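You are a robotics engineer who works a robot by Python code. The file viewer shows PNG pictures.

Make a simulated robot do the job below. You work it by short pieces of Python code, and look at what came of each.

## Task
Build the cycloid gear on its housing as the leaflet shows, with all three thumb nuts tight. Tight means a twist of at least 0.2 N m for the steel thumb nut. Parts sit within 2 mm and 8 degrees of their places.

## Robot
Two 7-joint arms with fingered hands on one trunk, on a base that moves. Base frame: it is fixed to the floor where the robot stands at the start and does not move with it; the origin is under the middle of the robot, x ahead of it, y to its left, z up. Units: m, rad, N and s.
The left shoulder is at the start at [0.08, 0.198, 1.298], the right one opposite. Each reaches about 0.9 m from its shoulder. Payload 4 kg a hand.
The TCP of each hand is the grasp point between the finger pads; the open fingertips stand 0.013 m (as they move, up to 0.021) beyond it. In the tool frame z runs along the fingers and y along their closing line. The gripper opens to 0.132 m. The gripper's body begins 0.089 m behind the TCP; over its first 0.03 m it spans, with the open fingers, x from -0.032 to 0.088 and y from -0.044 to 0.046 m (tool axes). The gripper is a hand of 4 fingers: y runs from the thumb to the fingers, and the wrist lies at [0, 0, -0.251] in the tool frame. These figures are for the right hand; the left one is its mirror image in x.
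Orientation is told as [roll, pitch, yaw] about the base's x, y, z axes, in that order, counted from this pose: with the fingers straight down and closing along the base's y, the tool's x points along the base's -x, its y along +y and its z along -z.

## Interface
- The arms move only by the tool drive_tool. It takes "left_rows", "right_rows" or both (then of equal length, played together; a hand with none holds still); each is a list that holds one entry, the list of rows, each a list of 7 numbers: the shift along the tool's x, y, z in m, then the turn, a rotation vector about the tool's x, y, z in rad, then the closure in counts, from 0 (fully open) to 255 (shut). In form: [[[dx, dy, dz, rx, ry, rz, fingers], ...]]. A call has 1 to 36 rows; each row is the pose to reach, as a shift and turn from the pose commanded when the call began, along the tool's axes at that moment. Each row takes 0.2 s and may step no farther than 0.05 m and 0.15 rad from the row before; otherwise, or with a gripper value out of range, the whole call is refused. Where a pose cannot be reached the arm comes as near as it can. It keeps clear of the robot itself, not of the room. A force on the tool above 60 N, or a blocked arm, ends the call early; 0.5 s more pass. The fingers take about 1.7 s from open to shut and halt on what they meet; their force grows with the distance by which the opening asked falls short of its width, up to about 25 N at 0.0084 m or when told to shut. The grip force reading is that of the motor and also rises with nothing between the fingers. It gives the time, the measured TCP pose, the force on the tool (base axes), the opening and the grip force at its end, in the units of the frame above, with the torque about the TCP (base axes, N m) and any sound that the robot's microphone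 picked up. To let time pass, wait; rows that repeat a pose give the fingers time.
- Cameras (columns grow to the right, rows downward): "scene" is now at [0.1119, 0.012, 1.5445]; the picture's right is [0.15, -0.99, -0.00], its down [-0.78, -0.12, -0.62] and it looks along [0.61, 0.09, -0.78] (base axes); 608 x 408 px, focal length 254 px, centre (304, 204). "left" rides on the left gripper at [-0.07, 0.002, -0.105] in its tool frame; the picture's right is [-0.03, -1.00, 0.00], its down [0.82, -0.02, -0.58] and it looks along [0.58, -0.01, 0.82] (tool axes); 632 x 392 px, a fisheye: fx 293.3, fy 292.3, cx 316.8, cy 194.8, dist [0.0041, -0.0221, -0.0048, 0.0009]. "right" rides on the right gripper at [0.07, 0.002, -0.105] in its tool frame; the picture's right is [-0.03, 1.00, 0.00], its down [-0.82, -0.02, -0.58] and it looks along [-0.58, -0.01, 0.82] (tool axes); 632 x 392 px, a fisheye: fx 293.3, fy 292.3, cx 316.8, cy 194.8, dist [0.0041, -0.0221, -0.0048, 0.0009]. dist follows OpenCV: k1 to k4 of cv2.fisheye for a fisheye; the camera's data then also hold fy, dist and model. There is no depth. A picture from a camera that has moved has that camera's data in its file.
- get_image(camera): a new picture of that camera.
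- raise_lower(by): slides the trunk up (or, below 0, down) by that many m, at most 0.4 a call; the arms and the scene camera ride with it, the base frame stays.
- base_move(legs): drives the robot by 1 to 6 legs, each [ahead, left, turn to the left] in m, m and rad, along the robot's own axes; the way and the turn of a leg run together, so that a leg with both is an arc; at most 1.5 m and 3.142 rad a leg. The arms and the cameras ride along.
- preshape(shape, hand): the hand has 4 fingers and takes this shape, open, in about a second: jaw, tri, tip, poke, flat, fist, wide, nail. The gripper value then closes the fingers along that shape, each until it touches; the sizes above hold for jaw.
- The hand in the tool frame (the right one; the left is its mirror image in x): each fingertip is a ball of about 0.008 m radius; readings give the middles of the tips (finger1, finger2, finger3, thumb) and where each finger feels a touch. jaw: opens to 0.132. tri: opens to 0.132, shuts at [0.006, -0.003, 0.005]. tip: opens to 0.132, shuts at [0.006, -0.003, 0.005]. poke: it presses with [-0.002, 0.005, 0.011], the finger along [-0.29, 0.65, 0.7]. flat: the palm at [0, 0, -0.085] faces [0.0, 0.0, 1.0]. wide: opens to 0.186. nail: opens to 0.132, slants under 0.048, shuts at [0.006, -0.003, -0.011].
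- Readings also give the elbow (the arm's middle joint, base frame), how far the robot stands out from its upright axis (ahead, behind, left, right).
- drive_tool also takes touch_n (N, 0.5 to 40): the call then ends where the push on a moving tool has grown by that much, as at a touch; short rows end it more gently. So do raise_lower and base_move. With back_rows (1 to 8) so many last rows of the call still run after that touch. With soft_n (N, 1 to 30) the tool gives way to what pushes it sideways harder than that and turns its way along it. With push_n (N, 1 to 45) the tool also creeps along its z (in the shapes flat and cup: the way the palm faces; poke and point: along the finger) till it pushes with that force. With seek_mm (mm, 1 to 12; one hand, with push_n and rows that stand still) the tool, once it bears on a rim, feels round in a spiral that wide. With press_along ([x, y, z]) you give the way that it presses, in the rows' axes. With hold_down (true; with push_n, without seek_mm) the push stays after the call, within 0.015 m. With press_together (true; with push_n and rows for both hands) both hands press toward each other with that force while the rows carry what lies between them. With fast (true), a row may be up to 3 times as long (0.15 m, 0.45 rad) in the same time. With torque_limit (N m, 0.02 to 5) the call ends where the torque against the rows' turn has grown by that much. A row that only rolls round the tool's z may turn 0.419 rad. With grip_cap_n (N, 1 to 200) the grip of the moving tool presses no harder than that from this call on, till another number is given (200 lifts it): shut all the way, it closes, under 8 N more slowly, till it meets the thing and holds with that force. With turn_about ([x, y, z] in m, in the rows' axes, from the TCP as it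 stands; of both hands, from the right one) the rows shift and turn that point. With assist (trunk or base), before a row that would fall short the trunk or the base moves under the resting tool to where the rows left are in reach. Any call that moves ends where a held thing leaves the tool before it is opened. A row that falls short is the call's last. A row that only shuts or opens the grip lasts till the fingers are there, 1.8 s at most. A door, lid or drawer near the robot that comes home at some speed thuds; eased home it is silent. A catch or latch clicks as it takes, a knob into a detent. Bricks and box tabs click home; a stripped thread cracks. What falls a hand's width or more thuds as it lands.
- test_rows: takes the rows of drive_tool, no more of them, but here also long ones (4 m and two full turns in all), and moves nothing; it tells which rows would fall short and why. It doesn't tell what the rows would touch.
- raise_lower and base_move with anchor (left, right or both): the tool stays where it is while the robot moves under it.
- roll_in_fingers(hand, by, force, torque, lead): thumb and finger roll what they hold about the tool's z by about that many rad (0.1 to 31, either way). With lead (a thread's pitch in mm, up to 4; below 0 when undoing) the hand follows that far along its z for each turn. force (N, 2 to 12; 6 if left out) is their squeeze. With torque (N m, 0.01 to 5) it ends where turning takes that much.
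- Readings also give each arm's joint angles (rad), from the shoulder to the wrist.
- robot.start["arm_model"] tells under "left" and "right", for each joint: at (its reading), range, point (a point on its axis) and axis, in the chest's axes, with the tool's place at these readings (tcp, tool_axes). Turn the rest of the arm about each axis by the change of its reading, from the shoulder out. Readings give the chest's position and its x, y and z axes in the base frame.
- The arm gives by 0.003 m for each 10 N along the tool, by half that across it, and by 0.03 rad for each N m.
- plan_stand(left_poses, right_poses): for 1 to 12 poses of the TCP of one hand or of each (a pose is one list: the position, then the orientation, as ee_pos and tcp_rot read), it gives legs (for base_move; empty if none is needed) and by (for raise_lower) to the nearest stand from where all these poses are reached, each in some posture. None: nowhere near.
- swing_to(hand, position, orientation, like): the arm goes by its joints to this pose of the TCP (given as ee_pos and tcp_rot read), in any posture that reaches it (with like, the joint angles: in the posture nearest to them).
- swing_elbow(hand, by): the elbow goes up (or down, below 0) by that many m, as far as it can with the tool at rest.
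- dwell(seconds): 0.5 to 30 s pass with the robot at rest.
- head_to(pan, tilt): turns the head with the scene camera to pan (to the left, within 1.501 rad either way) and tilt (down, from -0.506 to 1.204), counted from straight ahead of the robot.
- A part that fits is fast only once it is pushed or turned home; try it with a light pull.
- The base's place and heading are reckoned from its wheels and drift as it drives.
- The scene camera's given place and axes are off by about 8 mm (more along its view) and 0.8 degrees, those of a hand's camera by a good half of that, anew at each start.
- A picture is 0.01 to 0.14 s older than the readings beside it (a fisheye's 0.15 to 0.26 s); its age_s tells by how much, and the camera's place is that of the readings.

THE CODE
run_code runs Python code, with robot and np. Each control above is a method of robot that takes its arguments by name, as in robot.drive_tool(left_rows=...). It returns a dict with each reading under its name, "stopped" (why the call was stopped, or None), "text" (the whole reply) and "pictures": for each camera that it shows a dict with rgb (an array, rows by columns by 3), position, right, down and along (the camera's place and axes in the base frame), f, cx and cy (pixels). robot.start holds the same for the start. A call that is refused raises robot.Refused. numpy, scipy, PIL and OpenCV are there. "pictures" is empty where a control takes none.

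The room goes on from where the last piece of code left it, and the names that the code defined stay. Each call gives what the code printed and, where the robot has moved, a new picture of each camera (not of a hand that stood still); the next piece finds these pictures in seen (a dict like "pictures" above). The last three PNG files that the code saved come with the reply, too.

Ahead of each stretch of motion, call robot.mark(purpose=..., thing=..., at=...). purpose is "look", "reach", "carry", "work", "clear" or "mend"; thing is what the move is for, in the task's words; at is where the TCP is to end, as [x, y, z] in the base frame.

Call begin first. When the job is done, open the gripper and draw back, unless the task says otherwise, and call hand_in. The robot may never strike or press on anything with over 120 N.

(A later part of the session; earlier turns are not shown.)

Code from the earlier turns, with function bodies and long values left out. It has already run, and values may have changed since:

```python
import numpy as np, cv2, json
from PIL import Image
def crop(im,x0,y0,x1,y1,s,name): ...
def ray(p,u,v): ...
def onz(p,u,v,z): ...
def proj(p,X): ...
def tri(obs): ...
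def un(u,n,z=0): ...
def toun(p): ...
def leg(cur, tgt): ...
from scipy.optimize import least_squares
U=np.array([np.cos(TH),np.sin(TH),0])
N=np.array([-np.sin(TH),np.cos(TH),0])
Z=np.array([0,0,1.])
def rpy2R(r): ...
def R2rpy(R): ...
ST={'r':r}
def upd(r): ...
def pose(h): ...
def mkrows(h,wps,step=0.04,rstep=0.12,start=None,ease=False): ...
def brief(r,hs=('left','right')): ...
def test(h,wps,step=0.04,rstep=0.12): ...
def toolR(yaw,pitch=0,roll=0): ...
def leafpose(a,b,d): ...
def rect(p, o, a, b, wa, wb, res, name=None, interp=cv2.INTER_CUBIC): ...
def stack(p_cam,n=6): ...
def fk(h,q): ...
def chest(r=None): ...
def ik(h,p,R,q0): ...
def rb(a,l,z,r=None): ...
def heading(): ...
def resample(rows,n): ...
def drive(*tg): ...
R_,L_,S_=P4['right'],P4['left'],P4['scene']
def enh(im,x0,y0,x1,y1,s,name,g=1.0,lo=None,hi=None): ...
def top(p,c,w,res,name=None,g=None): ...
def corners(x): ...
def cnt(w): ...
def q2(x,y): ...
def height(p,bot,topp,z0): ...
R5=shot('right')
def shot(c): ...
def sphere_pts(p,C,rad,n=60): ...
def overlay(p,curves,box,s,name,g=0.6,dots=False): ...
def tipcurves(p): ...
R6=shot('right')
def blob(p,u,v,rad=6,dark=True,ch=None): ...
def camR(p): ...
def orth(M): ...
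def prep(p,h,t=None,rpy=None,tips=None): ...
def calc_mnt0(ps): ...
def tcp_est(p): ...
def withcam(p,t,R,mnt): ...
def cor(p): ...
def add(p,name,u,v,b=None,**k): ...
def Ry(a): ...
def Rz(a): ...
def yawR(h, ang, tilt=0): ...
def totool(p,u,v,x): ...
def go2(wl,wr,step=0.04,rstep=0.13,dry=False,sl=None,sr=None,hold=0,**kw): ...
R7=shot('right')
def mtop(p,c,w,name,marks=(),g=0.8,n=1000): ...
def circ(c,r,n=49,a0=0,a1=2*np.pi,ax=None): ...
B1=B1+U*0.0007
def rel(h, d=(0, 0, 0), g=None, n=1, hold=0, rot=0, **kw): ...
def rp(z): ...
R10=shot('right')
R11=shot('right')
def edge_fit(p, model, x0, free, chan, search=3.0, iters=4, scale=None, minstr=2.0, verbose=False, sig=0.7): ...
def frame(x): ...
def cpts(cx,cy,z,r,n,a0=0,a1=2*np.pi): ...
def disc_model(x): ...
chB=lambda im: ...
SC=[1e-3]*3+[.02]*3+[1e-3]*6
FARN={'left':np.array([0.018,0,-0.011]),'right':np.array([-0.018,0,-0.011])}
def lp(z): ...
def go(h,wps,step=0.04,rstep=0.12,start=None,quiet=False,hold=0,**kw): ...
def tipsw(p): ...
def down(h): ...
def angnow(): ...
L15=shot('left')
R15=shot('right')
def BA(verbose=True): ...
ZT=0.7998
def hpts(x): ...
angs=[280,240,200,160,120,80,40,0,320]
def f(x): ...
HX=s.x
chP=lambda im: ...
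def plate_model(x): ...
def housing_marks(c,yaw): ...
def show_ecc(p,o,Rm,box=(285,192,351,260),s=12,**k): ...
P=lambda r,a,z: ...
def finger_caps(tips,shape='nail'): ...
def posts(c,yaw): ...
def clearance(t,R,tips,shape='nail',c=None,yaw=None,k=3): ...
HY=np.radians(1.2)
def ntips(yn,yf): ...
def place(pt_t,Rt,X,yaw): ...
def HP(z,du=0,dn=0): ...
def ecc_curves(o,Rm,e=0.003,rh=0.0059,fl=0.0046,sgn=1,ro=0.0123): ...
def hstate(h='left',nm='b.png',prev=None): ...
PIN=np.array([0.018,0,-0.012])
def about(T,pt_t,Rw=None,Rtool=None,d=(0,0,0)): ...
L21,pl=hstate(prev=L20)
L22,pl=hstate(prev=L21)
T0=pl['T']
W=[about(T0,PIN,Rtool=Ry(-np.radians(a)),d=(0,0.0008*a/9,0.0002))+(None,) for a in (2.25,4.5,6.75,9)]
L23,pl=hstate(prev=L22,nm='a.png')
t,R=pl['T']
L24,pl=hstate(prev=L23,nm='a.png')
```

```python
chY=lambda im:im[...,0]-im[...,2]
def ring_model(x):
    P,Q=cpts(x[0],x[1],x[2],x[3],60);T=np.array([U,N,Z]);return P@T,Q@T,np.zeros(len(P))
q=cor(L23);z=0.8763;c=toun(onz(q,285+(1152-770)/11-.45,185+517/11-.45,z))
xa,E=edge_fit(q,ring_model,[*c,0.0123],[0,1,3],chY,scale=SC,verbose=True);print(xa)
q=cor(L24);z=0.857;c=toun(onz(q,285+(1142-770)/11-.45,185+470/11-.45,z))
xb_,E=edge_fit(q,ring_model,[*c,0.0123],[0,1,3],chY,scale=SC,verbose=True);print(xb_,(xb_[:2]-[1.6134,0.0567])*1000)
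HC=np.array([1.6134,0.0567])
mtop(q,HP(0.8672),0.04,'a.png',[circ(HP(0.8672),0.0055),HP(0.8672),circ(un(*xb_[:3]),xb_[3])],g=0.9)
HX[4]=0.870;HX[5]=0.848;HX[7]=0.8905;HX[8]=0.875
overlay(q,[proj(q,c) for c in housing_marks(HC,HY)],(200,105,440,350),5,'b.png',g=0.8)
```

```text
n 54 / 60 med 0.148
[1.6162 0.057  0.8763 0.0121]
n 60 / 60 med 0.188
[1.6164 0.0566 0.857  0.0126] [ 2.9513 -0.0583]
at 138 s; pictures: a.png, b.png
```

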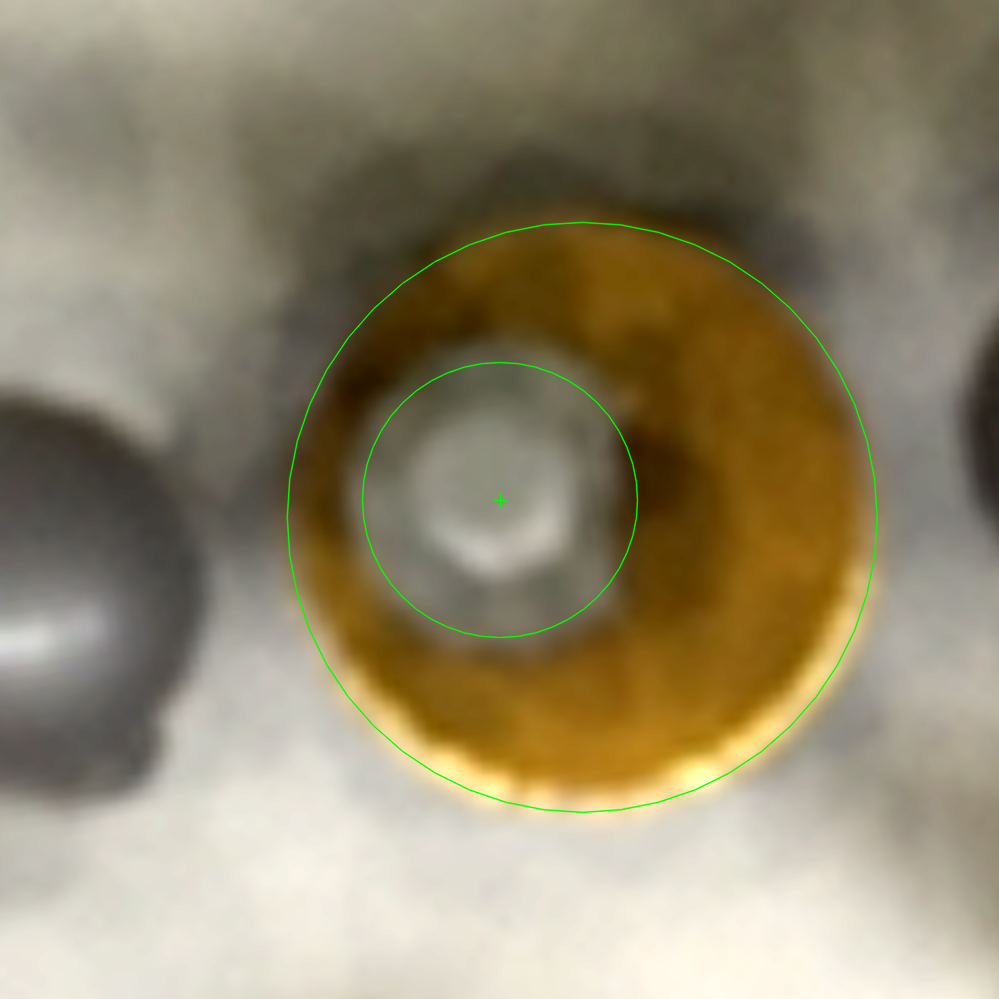

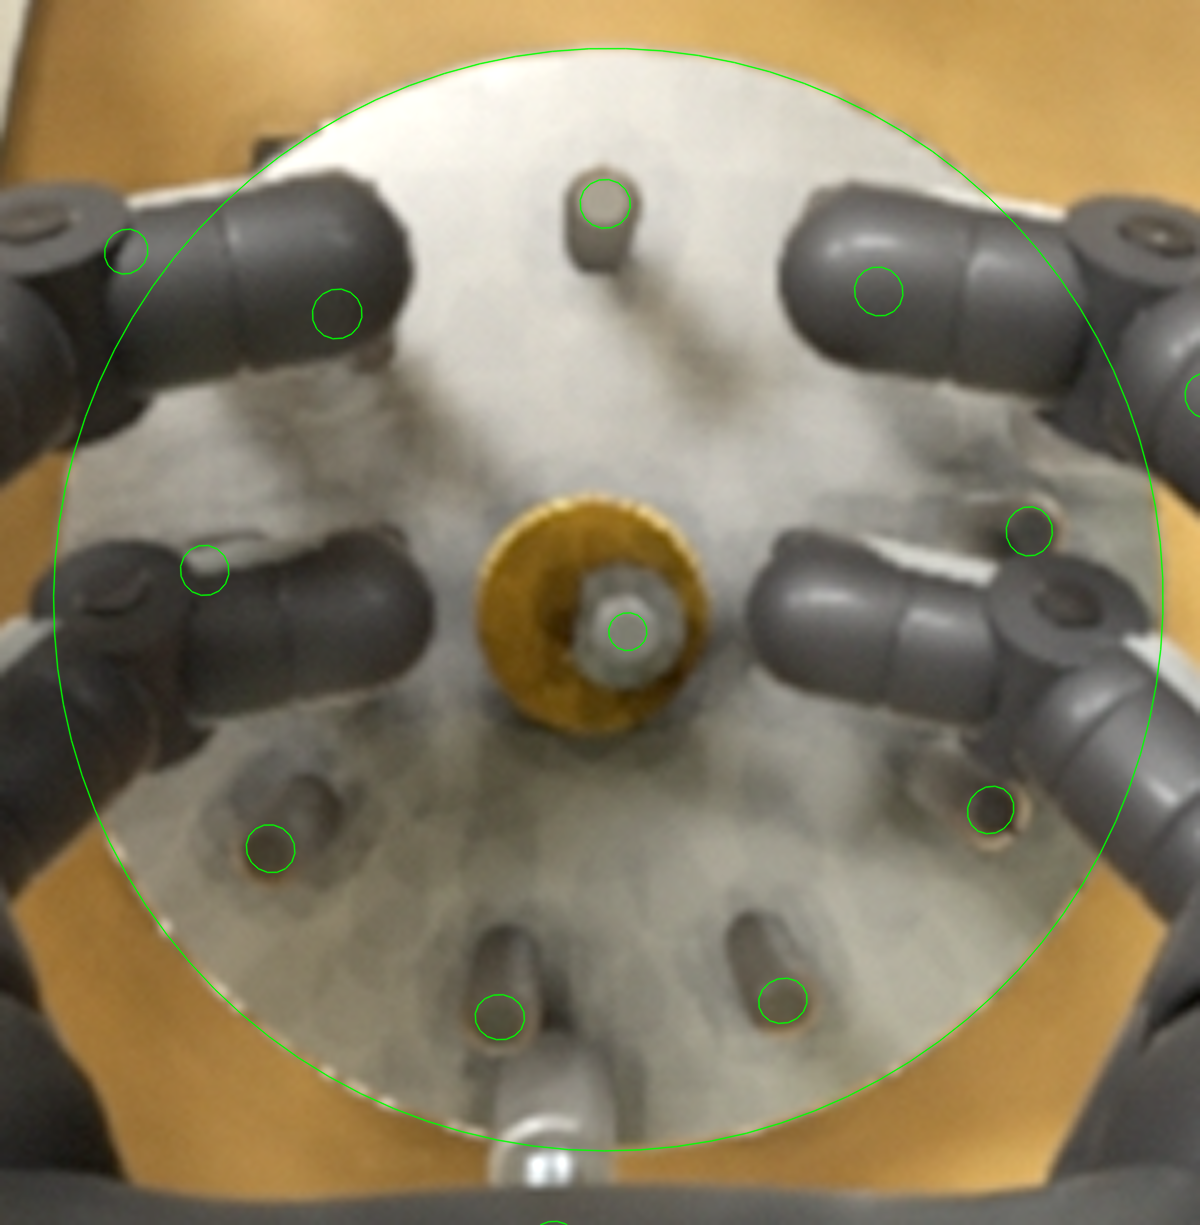

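```python
q=cor(R5);k0=onz(q,226.5,165.5,ZT+0.009);print('black',toun(k0))
ims=[]
for p in (R5,R6,R7):
    q=cor(p);a=top(q,k0,0.04,0.00008);ims.append(enh(a,0,0,500,500,1,None,g=0.7,lo=0,hi=45))
Image.fromarray(np.hstack(ims)).save('a.png')
q=cor(R5)
mtop(q,un(1.15,0.25,ZT+0.025),0.2,'b.png',[circ(k0,0.012)])
print(toun(onz(q,278,91,ZT)),toun(onz(q,269,144,ZT+0.025)),toun(onz(q,319.5,148,ZT+0.055)))
ql=cor(L_);print(toun(onz(ql,319,221,ZT)),toun(onz(ql,319,261,ZT+0.025)),toun(onz(ql,356,271,ZT+0.055)),toun(onz(ql,288.3,268.5,ZT+0.009)))
qq=cor(L15);print('black now',toun(onz(qq,534.5,324,ZT+0.005)),'orange',toun(onz(qq,603,215,ZT+0.009)))
```

```text
black [1.1903 0.2768 0.8088]
[1.1578 0.208  0.7998] [1.156  0.2419 0.8248] [1.1227 0.2231 0.8548]
[1.1537 0.2079 0.7998] [1.1528 0.2424 0.8248] [1.1189 0.2227 0.8548] [1.1876 0.2751 0.8088]
black now [1.1861 0.2818 0.8048] orange [1.1306 0.0806 0.8088]
at 138 s; pictures: a.png, b.png
```

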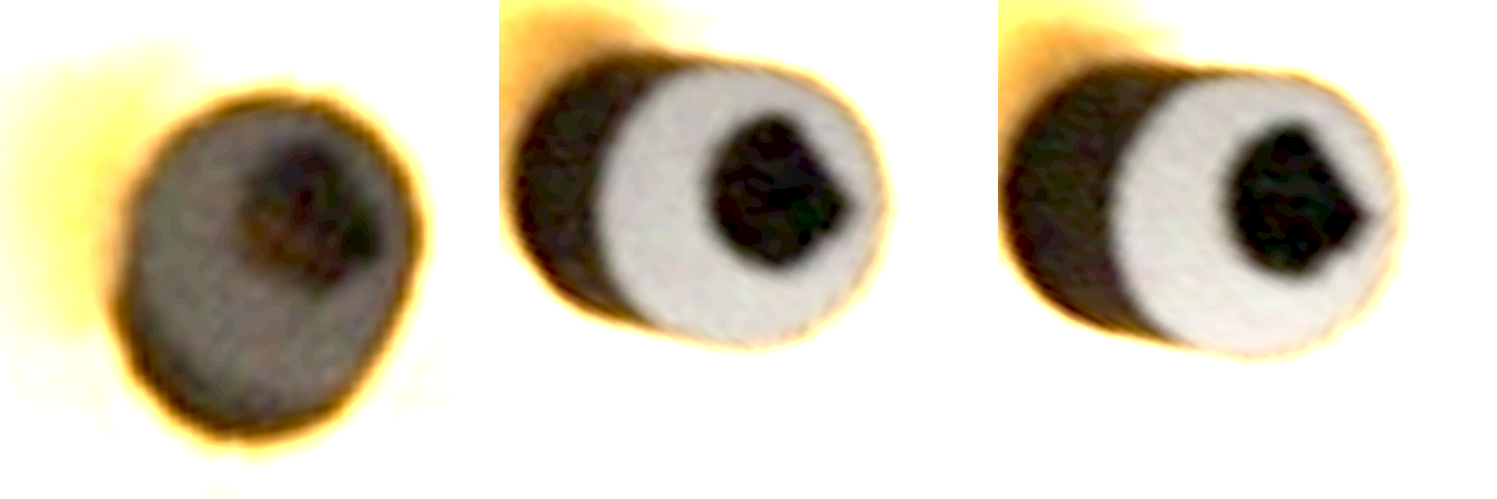

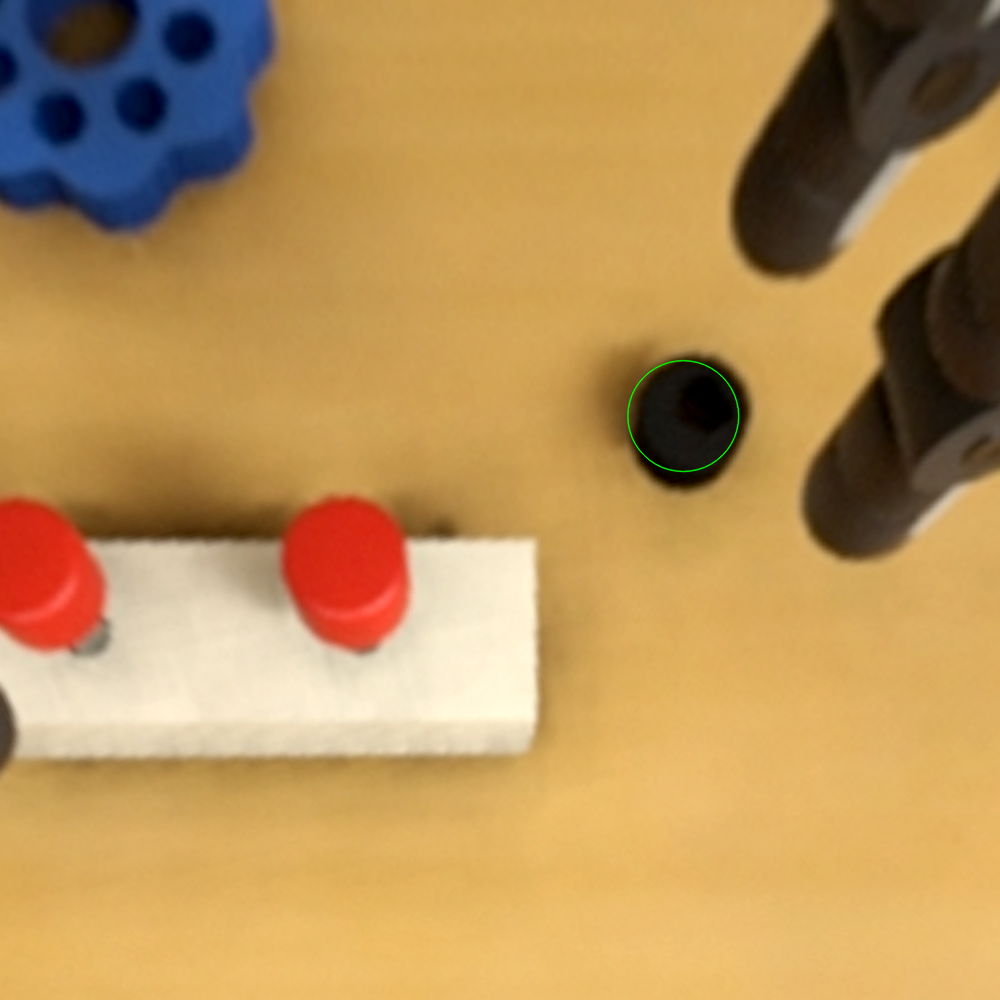

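```python
pr=cor(shot('right'));t,R=pr['T']
x0=[*toun(onz(pr,306.3,166,t[2]-0.005))[:2],t[2]-0.005,0,0,np.arctan2(R[:,1]@N,R[:,1]@U)+0.01,0.0235,0.0059,0.0125]
xb,E=edge_fit(pr,disc_model,x0,[0,1,2,3,4,5,7,8],chB,search=4,scale=SC,verbose=True);print(xb*1000,toun(t))
o,Rm=frame(xb);dot,dRt=R.T@(o-t),R.T@Rm;print(dot,dRt)
DH=0.009
disc_b=dot-dRt[:,2]*DH
K0=un(1.189,0.283,ZT+0.009);RK=yawR('left',74,18)
tl,Rl_=cor(L24)['T']
wl=[(tl+Z*0.015,None,None,0.008),about((tl+Z*0.045-U*0.01,Rl_),PIN,Rtool=Ry(np.radians(10)))+(None,),(un(1.40,0.15,0.915),yawR('left',85,22),cnt(0.036)),(np.r_[K0[:2],ZT+0.05]-RK@FARN['left'],RK,cnt(0.036))]
w=place(disc_b,dRt,HP(0.902,0.003,0),HY+np.pi/2);print(R2rpy(w[1]),R2rpy(R))
wr=[(t,R,None)]*4+[(un(1.685,-0.13,0.925),w[1],None),(un(1.635,-0.05,0.92),w[1],None),(w[0],w[1],None)]
print(len(mkrows('left',wl)),len(mkrows('right',wr)))
go2(wl,wr,sl=(tl,Rl_),sr=(t,R),dry=True)
```

```text
n 168 / 168 med 0.129
[1771.6314 -235.6959  919.2128   11.6327   -8.7172 1598.2227   23.5
    6.0455   12.6786] [ 1.7732 -0.2347  0.9252]
[ 0.0016 -0.0009  0.006 ] [[ 0.01    0.9999  0.0048]
 [ 0.9999 -0.0099 -0.0084]
 [-0.0083  0.0049 -1.    ]]
[-0.0084  0.0048 -0.4149] [ 0.0031 -0.0041 -0.4084]
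17 14
17 right hand would fall short: row 8, 9, 10, 11, 12, 13, 14 (row 8: the arm would meet the robot's body; short by 0.018 m and 0.0 rad; another posture of the arm reaches the last pose; with assist the robot looks for a place from which the rows are in reach)
left fingertips at the last pose, as now bent (base frame): [[1.195, -0.273, 0.86], [1.217, -0.247, 0.849], [1.183, -0.217, 0.849], [1.161, -0.244, 0.86]]
right fingertips at the last pose, as now bent (base frame): [[1.497, -0.571, 0.912], [1.529, -0.588, 0.912], [1.497, -0.66, 0.913], [1.463, -0.649, 0.913]]
at 138 s; pictures: scene
```

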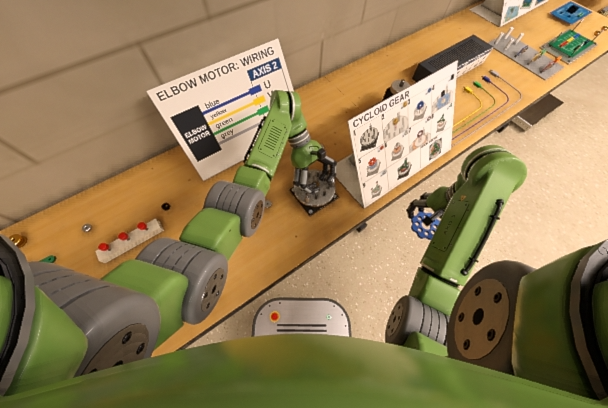

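```python
def testT(h,W,start): 
    rows=mkrows(h,W,0.04,0.13,start);print(len(rows),robot.test_rows(**{h+'_rows':[rows]})['text'].split('\n')[0])
for a1,a2,z in ((30,50,0.92),(25,30,0.91),(15,15,0.905),(40,60,0.92)):
    W=[(un(1.685,-0.13,z),yawR('right',a1),None),(un(1.635,-0.05,z),yawR('right',a2),None),(w[0],yawR('right',a2*0.7),None),(w[0],w[1],None),(w[0]-Z*0.035,w[1],None)]
    print(a1,a2,z,end=' ');testT('right',W,(t,R))
print(ST['r']['right_joint angles'],ST['r']['chest position'])
```

```text
30 50 0.92 16 every row is in reach
25 30 0.91 14 every row is in reach
15 15 0.905 13 every row is in reach
40 60 0.92 19 every row is in reach
[0.468, -0.696, 1.25, 1.501, 1.892, 2.813, 0.812] [1.0473, -0.845, 1.3201]
at 138 s; pictures: scene
```

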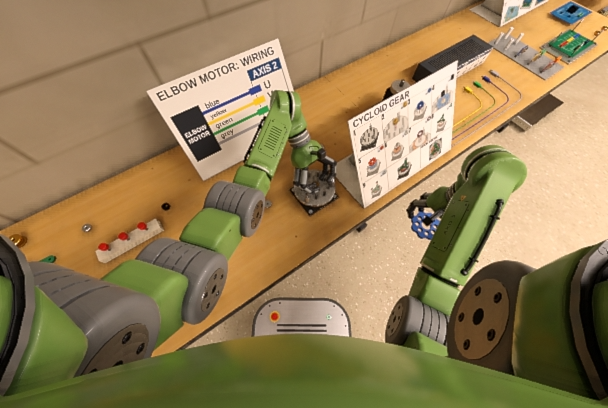

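```python
wr=[(t,R,None)]*5+[(un(1.685,-0.13,0.915),yawR('right',25),None),(un(1.635,-0.05,0.915),yawR('right',28),None),(w[0],w[1],None)]
a=mkrows('left',wl,0.04,0.13,(tl,Rl_));b=mkrows('right',wr,0.04,0.13,(t,R));print(len(a),len(b))
n=max(len(a),len(b));a=resample(a,n);b=resample(b,n)
q=robot.test_rows(left_rows=[a],right_rows=[b]);print(q['text'])
if 'every row' in q['text']:
    robot.mark(purpose="carry",thing="blue disc",at=list(w[0]))
    r=go2(wl,wr,sl=(tl,Rl_),sr=(t,R),hold=1)
    R25=shot('right');pr=cor(R25);L25=shot('left')
```

```text
17 16
every row is in reach
left fingertips at the last pose, as now bent (base frame): [[1.195, -0.273, 0.86], [1.217, -0.247, 0.849], [1.183, -0.217, 0.849], [1.161, -0.244, 0.86]]
right fingertips at the last pose, as now bent (base frame): [[1.497, -0.571, 0.912], [1.529, -0.588, 0.912], [1.497, -0.66, 0.913], [1.463, -0.649, 0.913]]
t 142.8 stopped None
  left pos [1.1863, -0.2503, 0.8464] un [1.1837 0.2621 0.8464] rot [-0.002, -0.313, -2.279] F [0.5, 0.3, -0.1] T [-0.01, -0.03, 0.0] w 0.0353 gf 0.1
  right pos [1.4956, -0.616, 0.9165] un [1.6165 0.0569 0.9165] rot [-0.009, -0.001, -0.414] F [-0.3, -0.4, -0.6] T [0.0, 0.0, -0.02] w 0.0665 gf 15.0
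  > right_touch: [[0.0174, 0.0369, 0.0052], [-0.0162, 0.0353, 0.0047], [-0.0156, -0.0361, 0.0043], [0.0178, -0.0379, 0.0053]]
  > left joints allow a turn about the tool's z of: [3.491, -2.967]
  > right joints allow a turn about the tool's z of: [1.396, -5.061]
at 143 s; pictures: scene, right, left
```

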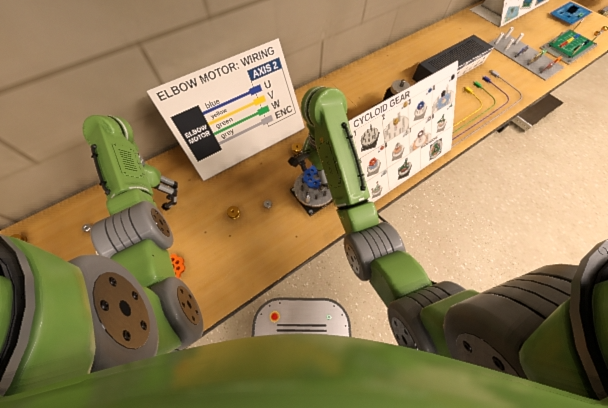

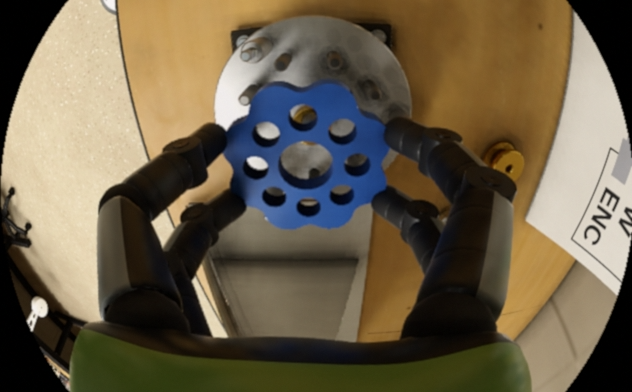

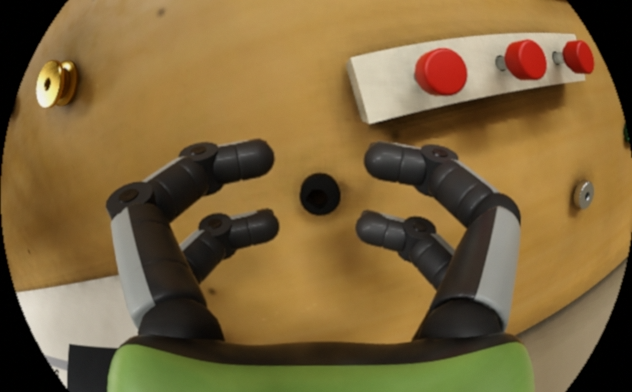

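```python
def plate_arc(a0,a1):
    def m(x):
        P,Q=cpts(x[0],x[1],x[2],x[3],90,np.radians(a0),np.radians(a1));T=np.array([U,N,Z]);return P@T,Q@T,np.zeros(len(P))
    return m
x,E=edge_fit(pr,plate_arc(80,290),[HC[0],HC[1],0.848,0.0654],[0,1],chP,search=5,scale=SC,verbose=True);print(x)
x,E=edge_fit(pr,plate_arc(80,290),x,[0,1,2],chP,search=2,scale=SC,verbose=True);print(x)
c=x[:2]
cv=[proj(pr,k) for k in housing_marks(c,HY)]+[proj(pr,circ(un(c[0]+0.003,c[1],z),0.0123)) for z in (0.857,0.848)]
overlay(pr,cv,(205,5,425,190),6,'a.png',g=0.8)
Image.fromarray(np.hstack([overlay(pr,cv[-2:],(280,95,330,140),14,None,g=0.8),enh(R25['rgb'],280,95,330,140,14,None,0.8)])).save('b.png')
```

```text
n 79 / 90 med 0.147
[1.6152 0.0582 0.848  0.0654]
n 79 / 90 med 0.145
[1.6152 0.0582 0.848  0.0654]
at 143 s; pictures: a.png, b.png
```

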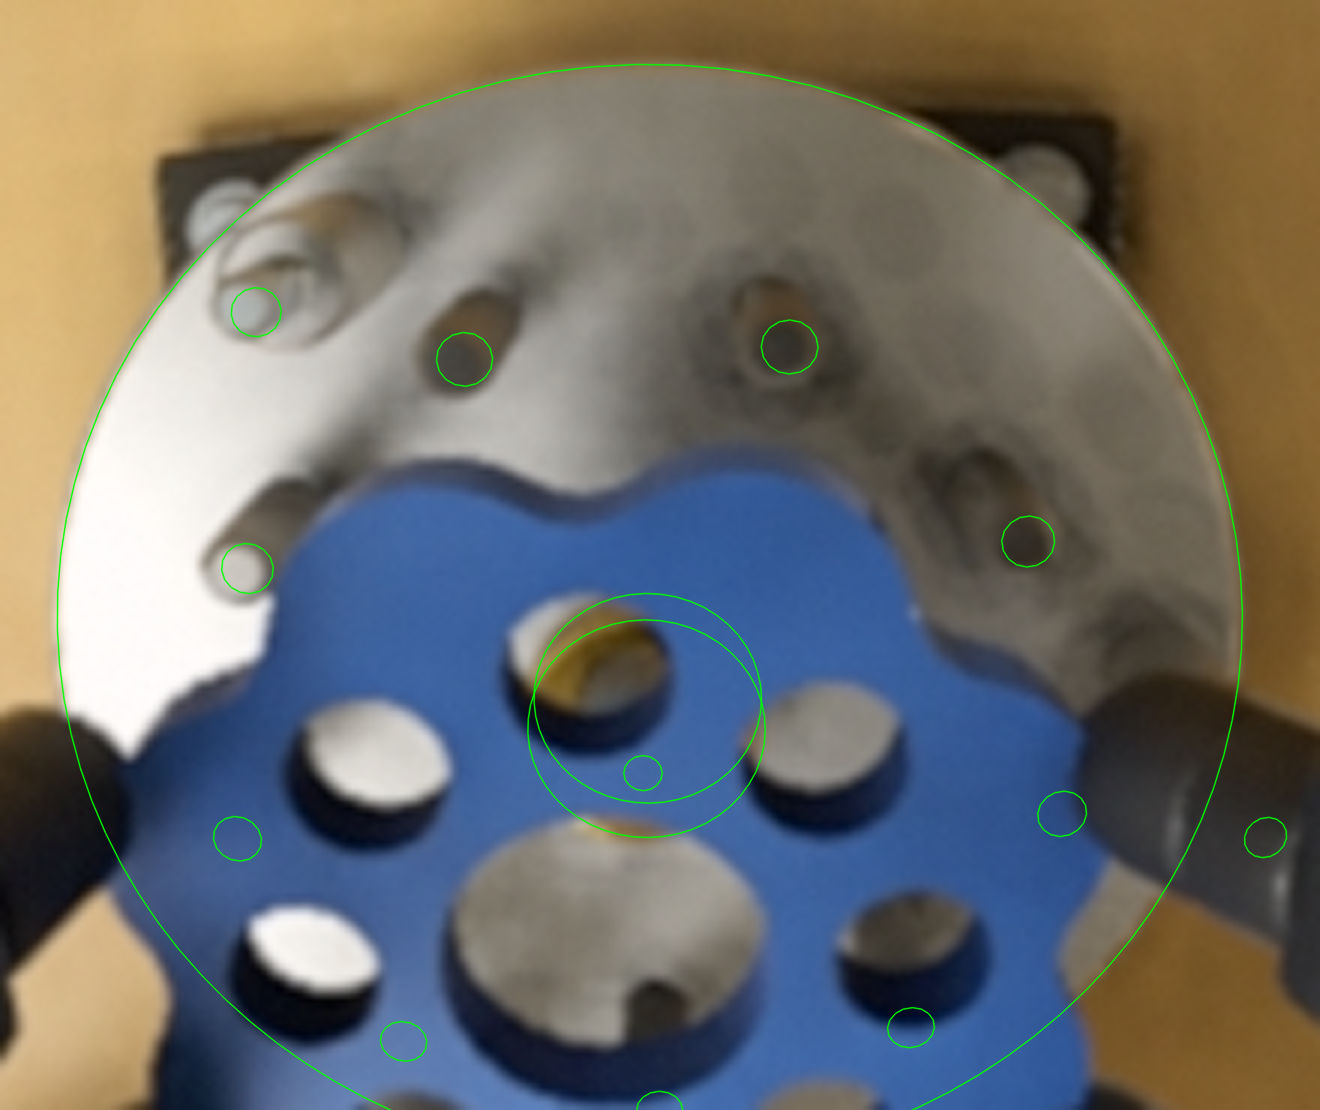

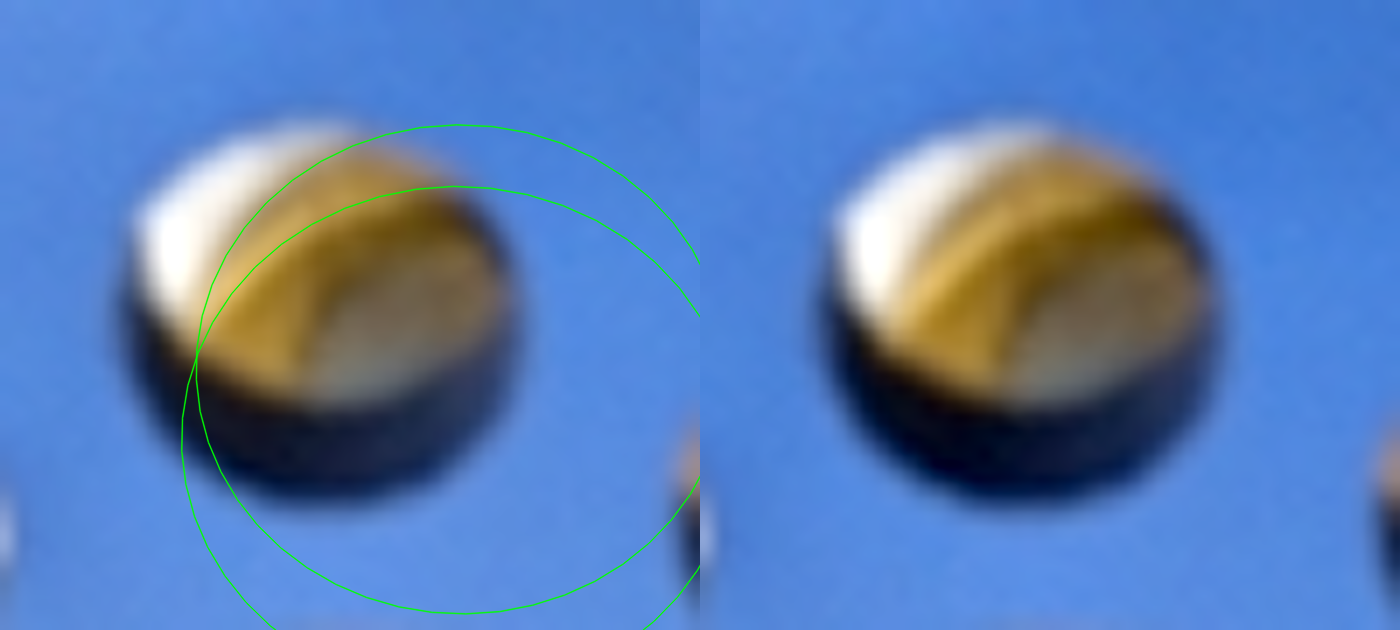

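```python
def tool_tilt(R):
    z=-R[:,2];zu=np.array([z@U,z@N]);return -zu[1],zu[0]
def fit_disc(q,yaw0,uv=(306.3,166),ch=chB,zoff=0.0055):
    t,R=q['T'];tx,ty=tool_tilt(R)
    x0=[*toun(onz(q,*uv,t[2]-zoff))[:2],t[2]-zoff,tx,ty,yaw0,0.0235,0.006,0.0126]
    x,E=edge_fit(q,disc_model,x0,[0,1,2,5,7,8],ch,search=3,scale=SC,verbose=True)
    o,Rm=frame(x);return x,R.T@(o-t),R.T@Rm
xd,dot,dRt=fit_disc(pr,HY+np.pi/2);print(xd*1000,dot,np.degrees(xd[5]))
for p in (R10,R11,R15):
    q=cor(p);R=q['T'][1];x_,a,b=fit_disc(q,np.arctan2(R[:,1]@N,R[:,1]@U)+0.01);print(a,b[:,0],x_[2])
def pins_model(alist,rad=0.0026):
    def m(x):
        A=[cpts(x[0]+x[4]*np.cos(x[3]+np.radians(a)),x[1]+x[4]*np.sin(x[3]+np.radians(a)),x[2],rad,20) for a in alist]
        T=np.array([U,N,Z]);P=np.vstack([a[0] for a in A]);Q=np.vstack([a[1] for a in A]);return P@T,Q@T,np.zeros(len(P))
    return m
chG=lambda im:im.mean(2)
xp,E=edge_fit(pr,pins_model([120,160,200,240]),[c[0],c[1],0.870,HY,0.042],[0,1,3],chG,search=1.5,scale=[1e-3,1e-3,1e-3,.02,1e-3],verbose=True);print(xp,np.degrees(xp[3]))
HC=c.copy();disc_b=dot-dRt[:,2]*DH
w=place(disc_b,dRt,HP(0.8725,0.003,0),HY+np.pi/2)
r=go('right',[(w[0],w[1],None,0.007)],start=pr['T'],hold=2,touch_n=4)
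R26=shot('right');pr=cor(R26)
x,E=edge_fit(pr,plate_arc(100,260),[HC[0],HC[1],0.848,0.0654],[0,1],chP,search=3,scale=SC,verbose=True);print(x)
xd,dot,dRt=fit_disc(pr,HY+np.pi/2);print(xd*1000,dot,np.degrees(xd[5]))
overlay(pr,[proj(pr,k) for k in housing_marks(x[:2],HY)],(185,15,445,250),5,'a.png',g=0.8)
```

```text
n 158 / 168 med 0.126
[1615.8277   55.9089  911.1073   -8.7522   -0.3578 1590.7272   23.5
    5.96     12.6491] [ 0.0016 -0.001   0.0059] 91.14195323590305
n 167 / 168 med 0.123
[ 0.0013 -0.0009  0.0053] [ 0.0052  1.     -0.    ] 0.8077388978357022
n 164 / 168 med 0.127
[ 0.0015 -0.0008  0.0052] [ 0.0038  1.     -0.    ] 0.837885318322535
n 166 / 168 med 0.146
[ 0.0015 -0.0007  0.0056] [0.0071 1.     0.    ] 0.9193337228681284
n 70 / 80 med 0.398
[1.6157 0.0575 0.87   0.0305 0.042 ] 1.7503240651699723
t 144.6 stopped None
  right pos [1.4977, -0.6136, 0.8873] un [1.6174 0.0599 0.8873] rot [-0.001, 0.0, -0.414] F [-0.8, -0.2, -0.6] T [0.0, 0.01, 0.0] w 0.0665 gf 15.0
  > left_mean force: [0.35, 0.39, -0.01]
  > right_mean force: [-0.2, 0.44, -0.5]
  > right_touch: [[0.0168, 0.0378, 0.0053], [-0.0159, 0.0347, 0.005], [-0.0161, -0.0353, 0.0048], [0.0173, -0.0385, 0.0045]]
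  > right joints allow a turn about the tool's z of: [1.396, -5.236]
n 88 / 90 med 0.127
[1.6139 0.0582 0.848  0.0654]
n 163 / 168 med 0.121
[1617.0495   58.6795  881.2109   -0.9436    2.0767 1590.9532   23.5
    5.9647   12.5683] [ 0.0016 -0.001   0.0058] 91.15490511723223
at 145 s; pictures: scene, right, a.png
```

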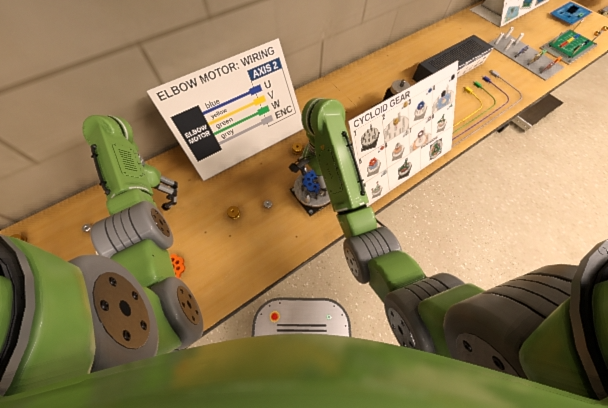

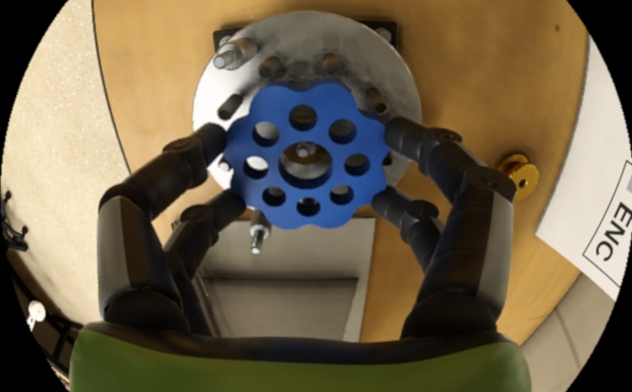

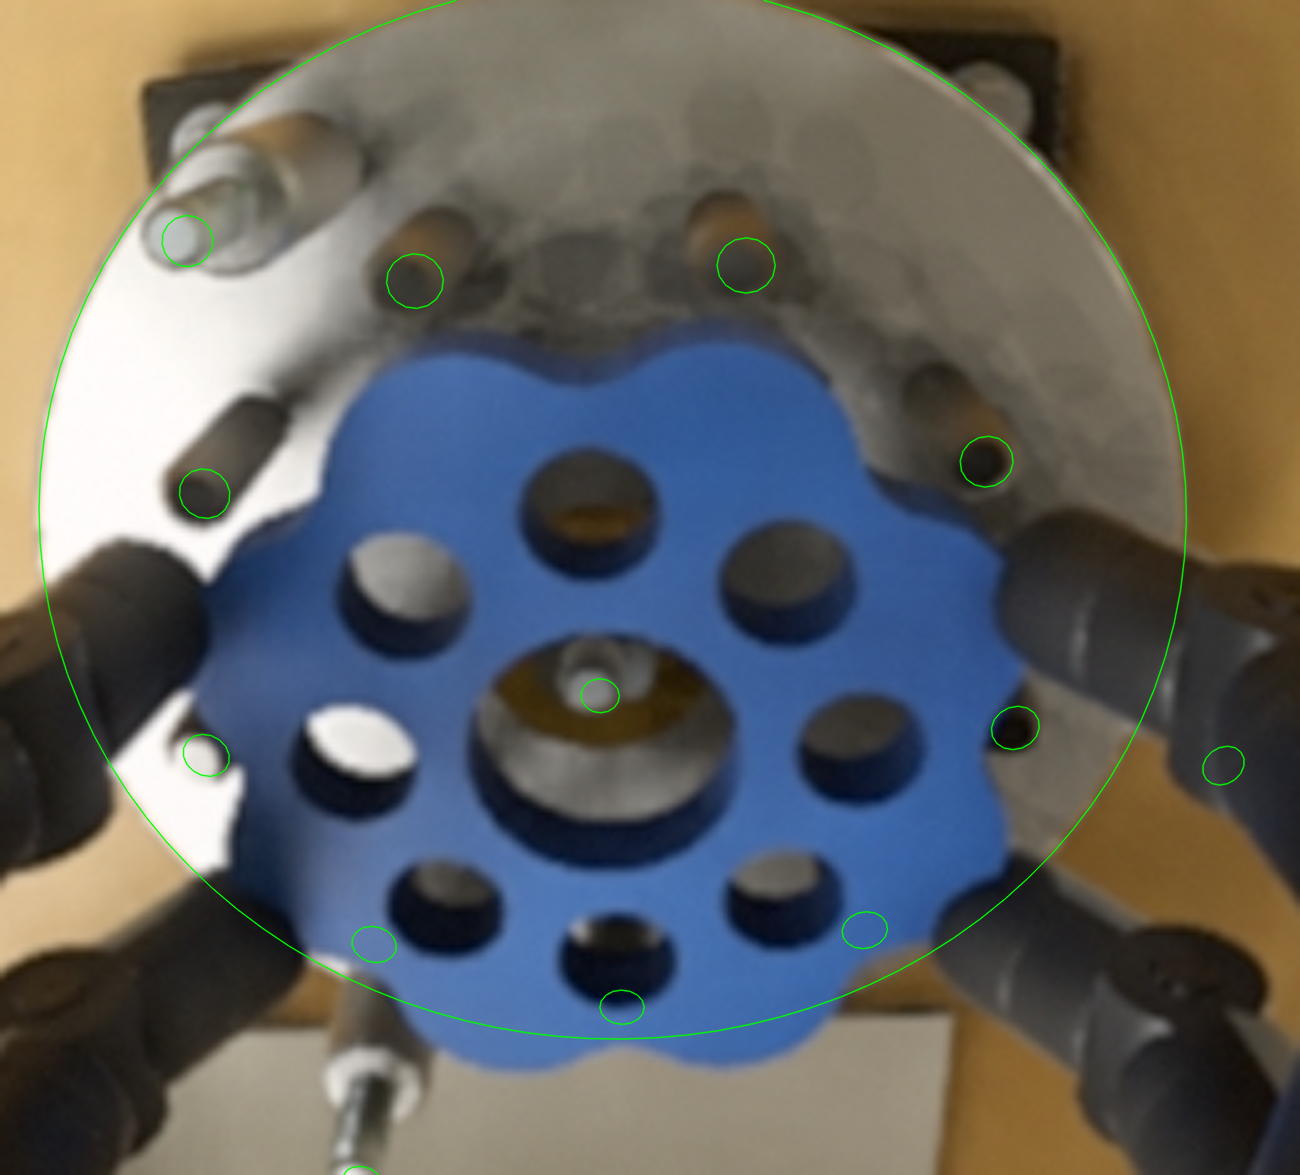

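```python
def fit_pins(q,pts,c0,z=0.870,free_z=False):
    def f(x):
        return np.concatenate([proj(q,un(x[0]+x[3]*np.cos(x[2]+np.radians(a)),x[1]+x[3]*np.sin(x[2]+np.radians(a)),z))[0]-uv for a,uv in pts.items()])
    s=least_squares(f,[c0[0],c0[1],HY,0.042],x_scale=[1e-3,1e-3,.02,1e-3]);print('pins',s.x,np.degrees(s.x[2]),s.fun.round(2));return s.x
g=lambda x,y:(185+x/5-.4,15+y/5-.4)
pts={240:blob(R26,*g(200,492),4.5),120:blob(R26,*g(983,460),4.5),80:g(1017,728),280:g(203,757),200:g(410,278),160:g(745,265)}
print({k:((v[0]-185+.4)*5,(v[1]-15+.4)*5) for k,v in pts.items()})
xp=fit_pins(pr,pts,HC)
def cyc(R_=0.042,rp=0.0035,e=0.003,n=400):
    t=np.linspace(0,2*np.pi,n);P=np.stack([R_*np.cos(t)-e*np.cos(9*t),R_*np.sin(t)-e*np.sin(9*t)],1)
    d=np.stack([-R_*np.sin(t)+9*e*np.sin(9*t),R_*np.cos(t)-9*e*np.cos(9*t)],1);nn=np.stack([d[:,1],-d[:,0]],1);nn/=np.linalg.norm(nn,axis=1)[:,None]
    return P-nn*rp   # valley at angle 0
def outline_model(x):
    o,Rm=frame(x);C=cyc(x[6],x[7],x[8],801);P=np.c_[C[:-1:4],np.zeros(200)];Q=np.c_[C[1::4],np.zeros(200)]
    P=o+P@Rm.T;Q=o+Q@Rm.T
    return P,Q,np.zeros(len(P))
q=cor(R6);xx,E=edge_fit(q,disc_model,[*toun(B1)[:2],0.8085,0,0,np.radians(-12.6),0.0235,0.006,0.0126],[0,1,2,5,7,8],chB,search=4,scale=SC)
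xo,E=edge_fit(q,outline_model,[*xx[:6],0.042,0.0045,0.003],[7,8],chB,scale=SC,verbose=True);print(xo*1000)
o,Rm=frame(xd);C=cyc(*xo[6:9]);cv=[proj(pr,o+np.c_[C,np.full(len(C),-h)]@Rm.T) for h in (0,0.009)]
cv+=[proj(pr,circ(un(xp[0]+xp[3]*np.cos(xp[2]+np.radians(a)),xp[1]+xp[3]*np.sin(xp[2]+np.radians(a)),0.869),0.0035)) for a in angs]
overlay(pr,cv,(205,45,405,240),6,'a.png',g=0.8)
print('disc rel mm',(xd[:2]-xp[:2])*1000,'yaw rel',np.degrees(xd[5]-np.pi/2-xp[2]))
```

```text
{240: (195.32178686237, 498.9233435148493), 120: (981.5580602969386, 464.9496557728631), 80: (1017.0, 728.0), 280: (202.99999999999994, 757.0), 200: (410.0000000000001, 277.99999999999994), 160: (745.0000000000001, 264.99999999999994)}
pins [1.6141 0.0579 0.0224 0.0421] 1.2854834832430875 [ 0.64 -0.66  0.78 -0.59 -0.44  0.38 -0.36  0.3  -0.15  0.65 -0.46 -0.05]
n 188 / 200 med 0.252
[1059.5302  364.6151  808.0934    0.        0.     -220.3255   42.
    4.3217    2.6709]
disc rel mm [2.9224 0.7692] yaw rel -0.1305783660108593
at 145 s; pictures: a.png
```

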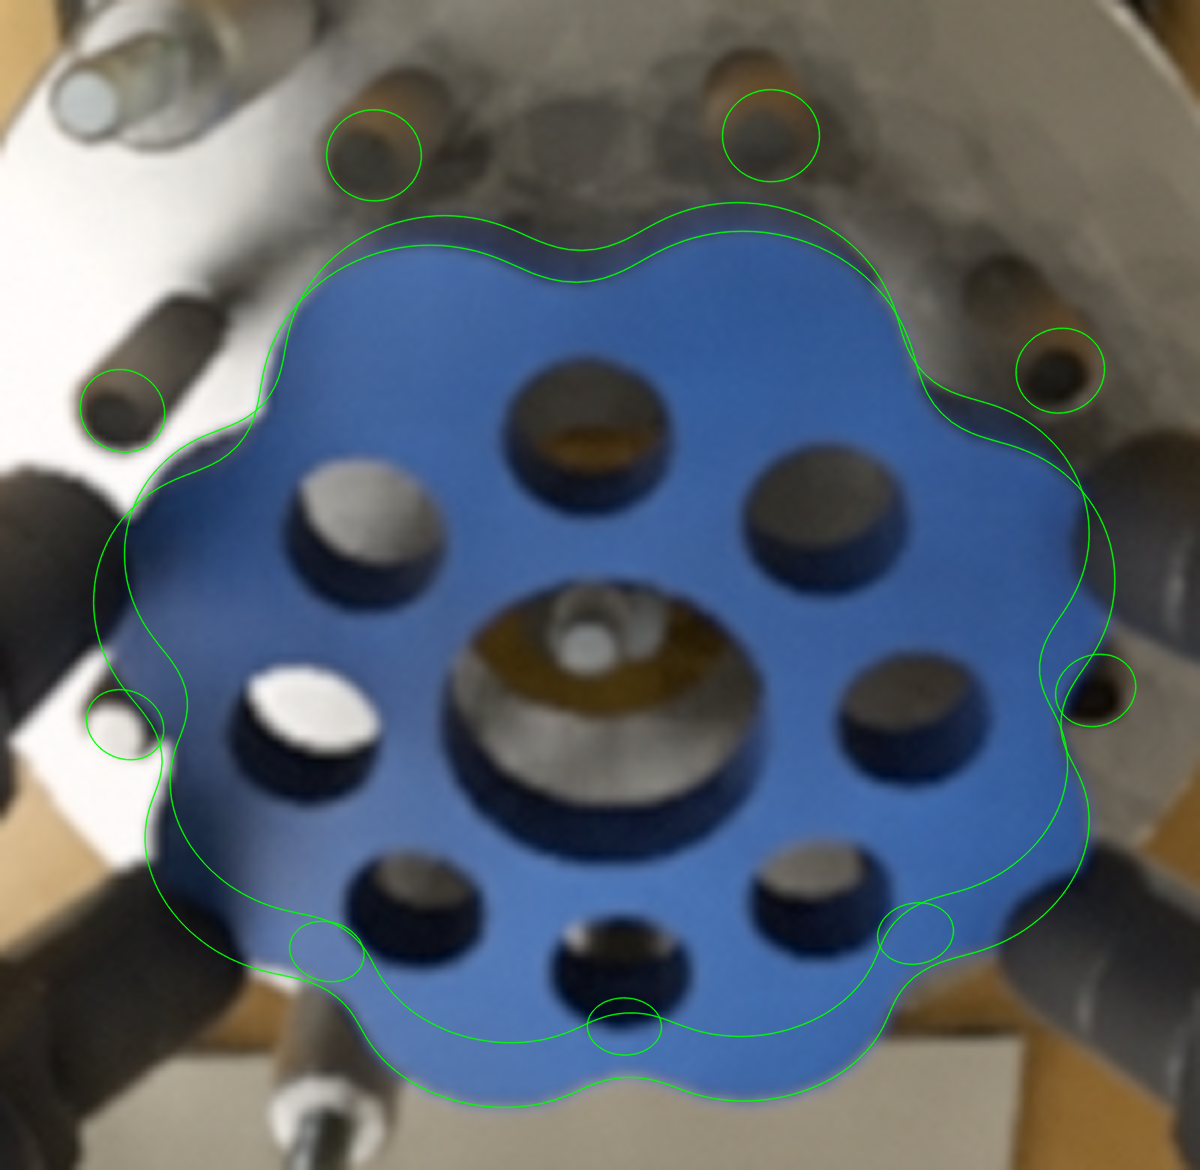

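```python
r=rel('right',(-0.0001,-0.0007,-0.001),n=1)
r=rel('right',(0,0,-0.009),n=8,touch_n=3)
R27=shot('right');pr=cor(R27)
x,E=edge_fit(pr,plate_arc(100,260),[HC[0],HC[1],0.848,0.0654],[0,1],chP,search=3,scale=SC,verbose=True);print(x)
xd,dot,dRt=fit_disc(pr,HY+np.pi/2);print(xd*1000,dot,np.degrees(xd[5]),(xd[:3]-x[:3])*1000)
enh(R27['rgb'],205,45,405,240,6,'a.png',0.8)
```

```text
t 145.2 stopped None
  right pos [1.499, -0.615, 0.8873] un [1.6192 0.0592 0.8873] rot [0.001, 0.0, -0.414] F [-0.8, 0.2, 1.0] T [-0.01, -0.01, 0.01] w 0.0665 gf 15.2
  > right_touch: [[0.0174, 0.0372, 0.0054], [-0.0156, 0.0344, 0.0048], [-0.0157, -0.0358, 0.0053], [0.017, -0.0386, 0.0052]]
  > right joints allow a turn about the tool's z of: [1.396, -5.061]
t 146.5 stopped stopped in row 4 (right hand): the force on the tool changed by as much as was asked; the commanded pose now lies on the row's line, as far along as the tool got
  right pos [1.4989, -0.6159, 0.8857] un [1.6195 0.0583 0.8857] rot [-0.002, 0.001, -0.417] F [-4.6, -0.3, 1.4] T [-0.02, 0.0, -0.04] w 0.0666 gf 15.1
  > right_touch: [[0.0167, 0.0364, 0.0058], [-0.0156, 0.0337, 0.0047], [-0.0157, -0.0362, 0.0049], [0.0163, -0.0383, 0.005]]
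  > right joints allow a turn about the tool's z of: [1.396, -5.061]
  > stopped in row 4 (right hand): the force on the tool changed by as much as was asked; the commanded pose now lies on the row's line, as far along as the tool got
n 88 / 90 med 0.245
[1.6148 0.0584 0.848  0.0654]
n 165 / 168 med 0.132
[1617.8474   57.7525  879.9004   -0.7372    2.1574 1586.9897   23.5
    5.9714   12.5506] [ 0.0021 -0.0012  0.0052] 90.92781317616333 [ 3.0058 -0.625  31.9004]
at 147 s; pictures: scene, a.png
```

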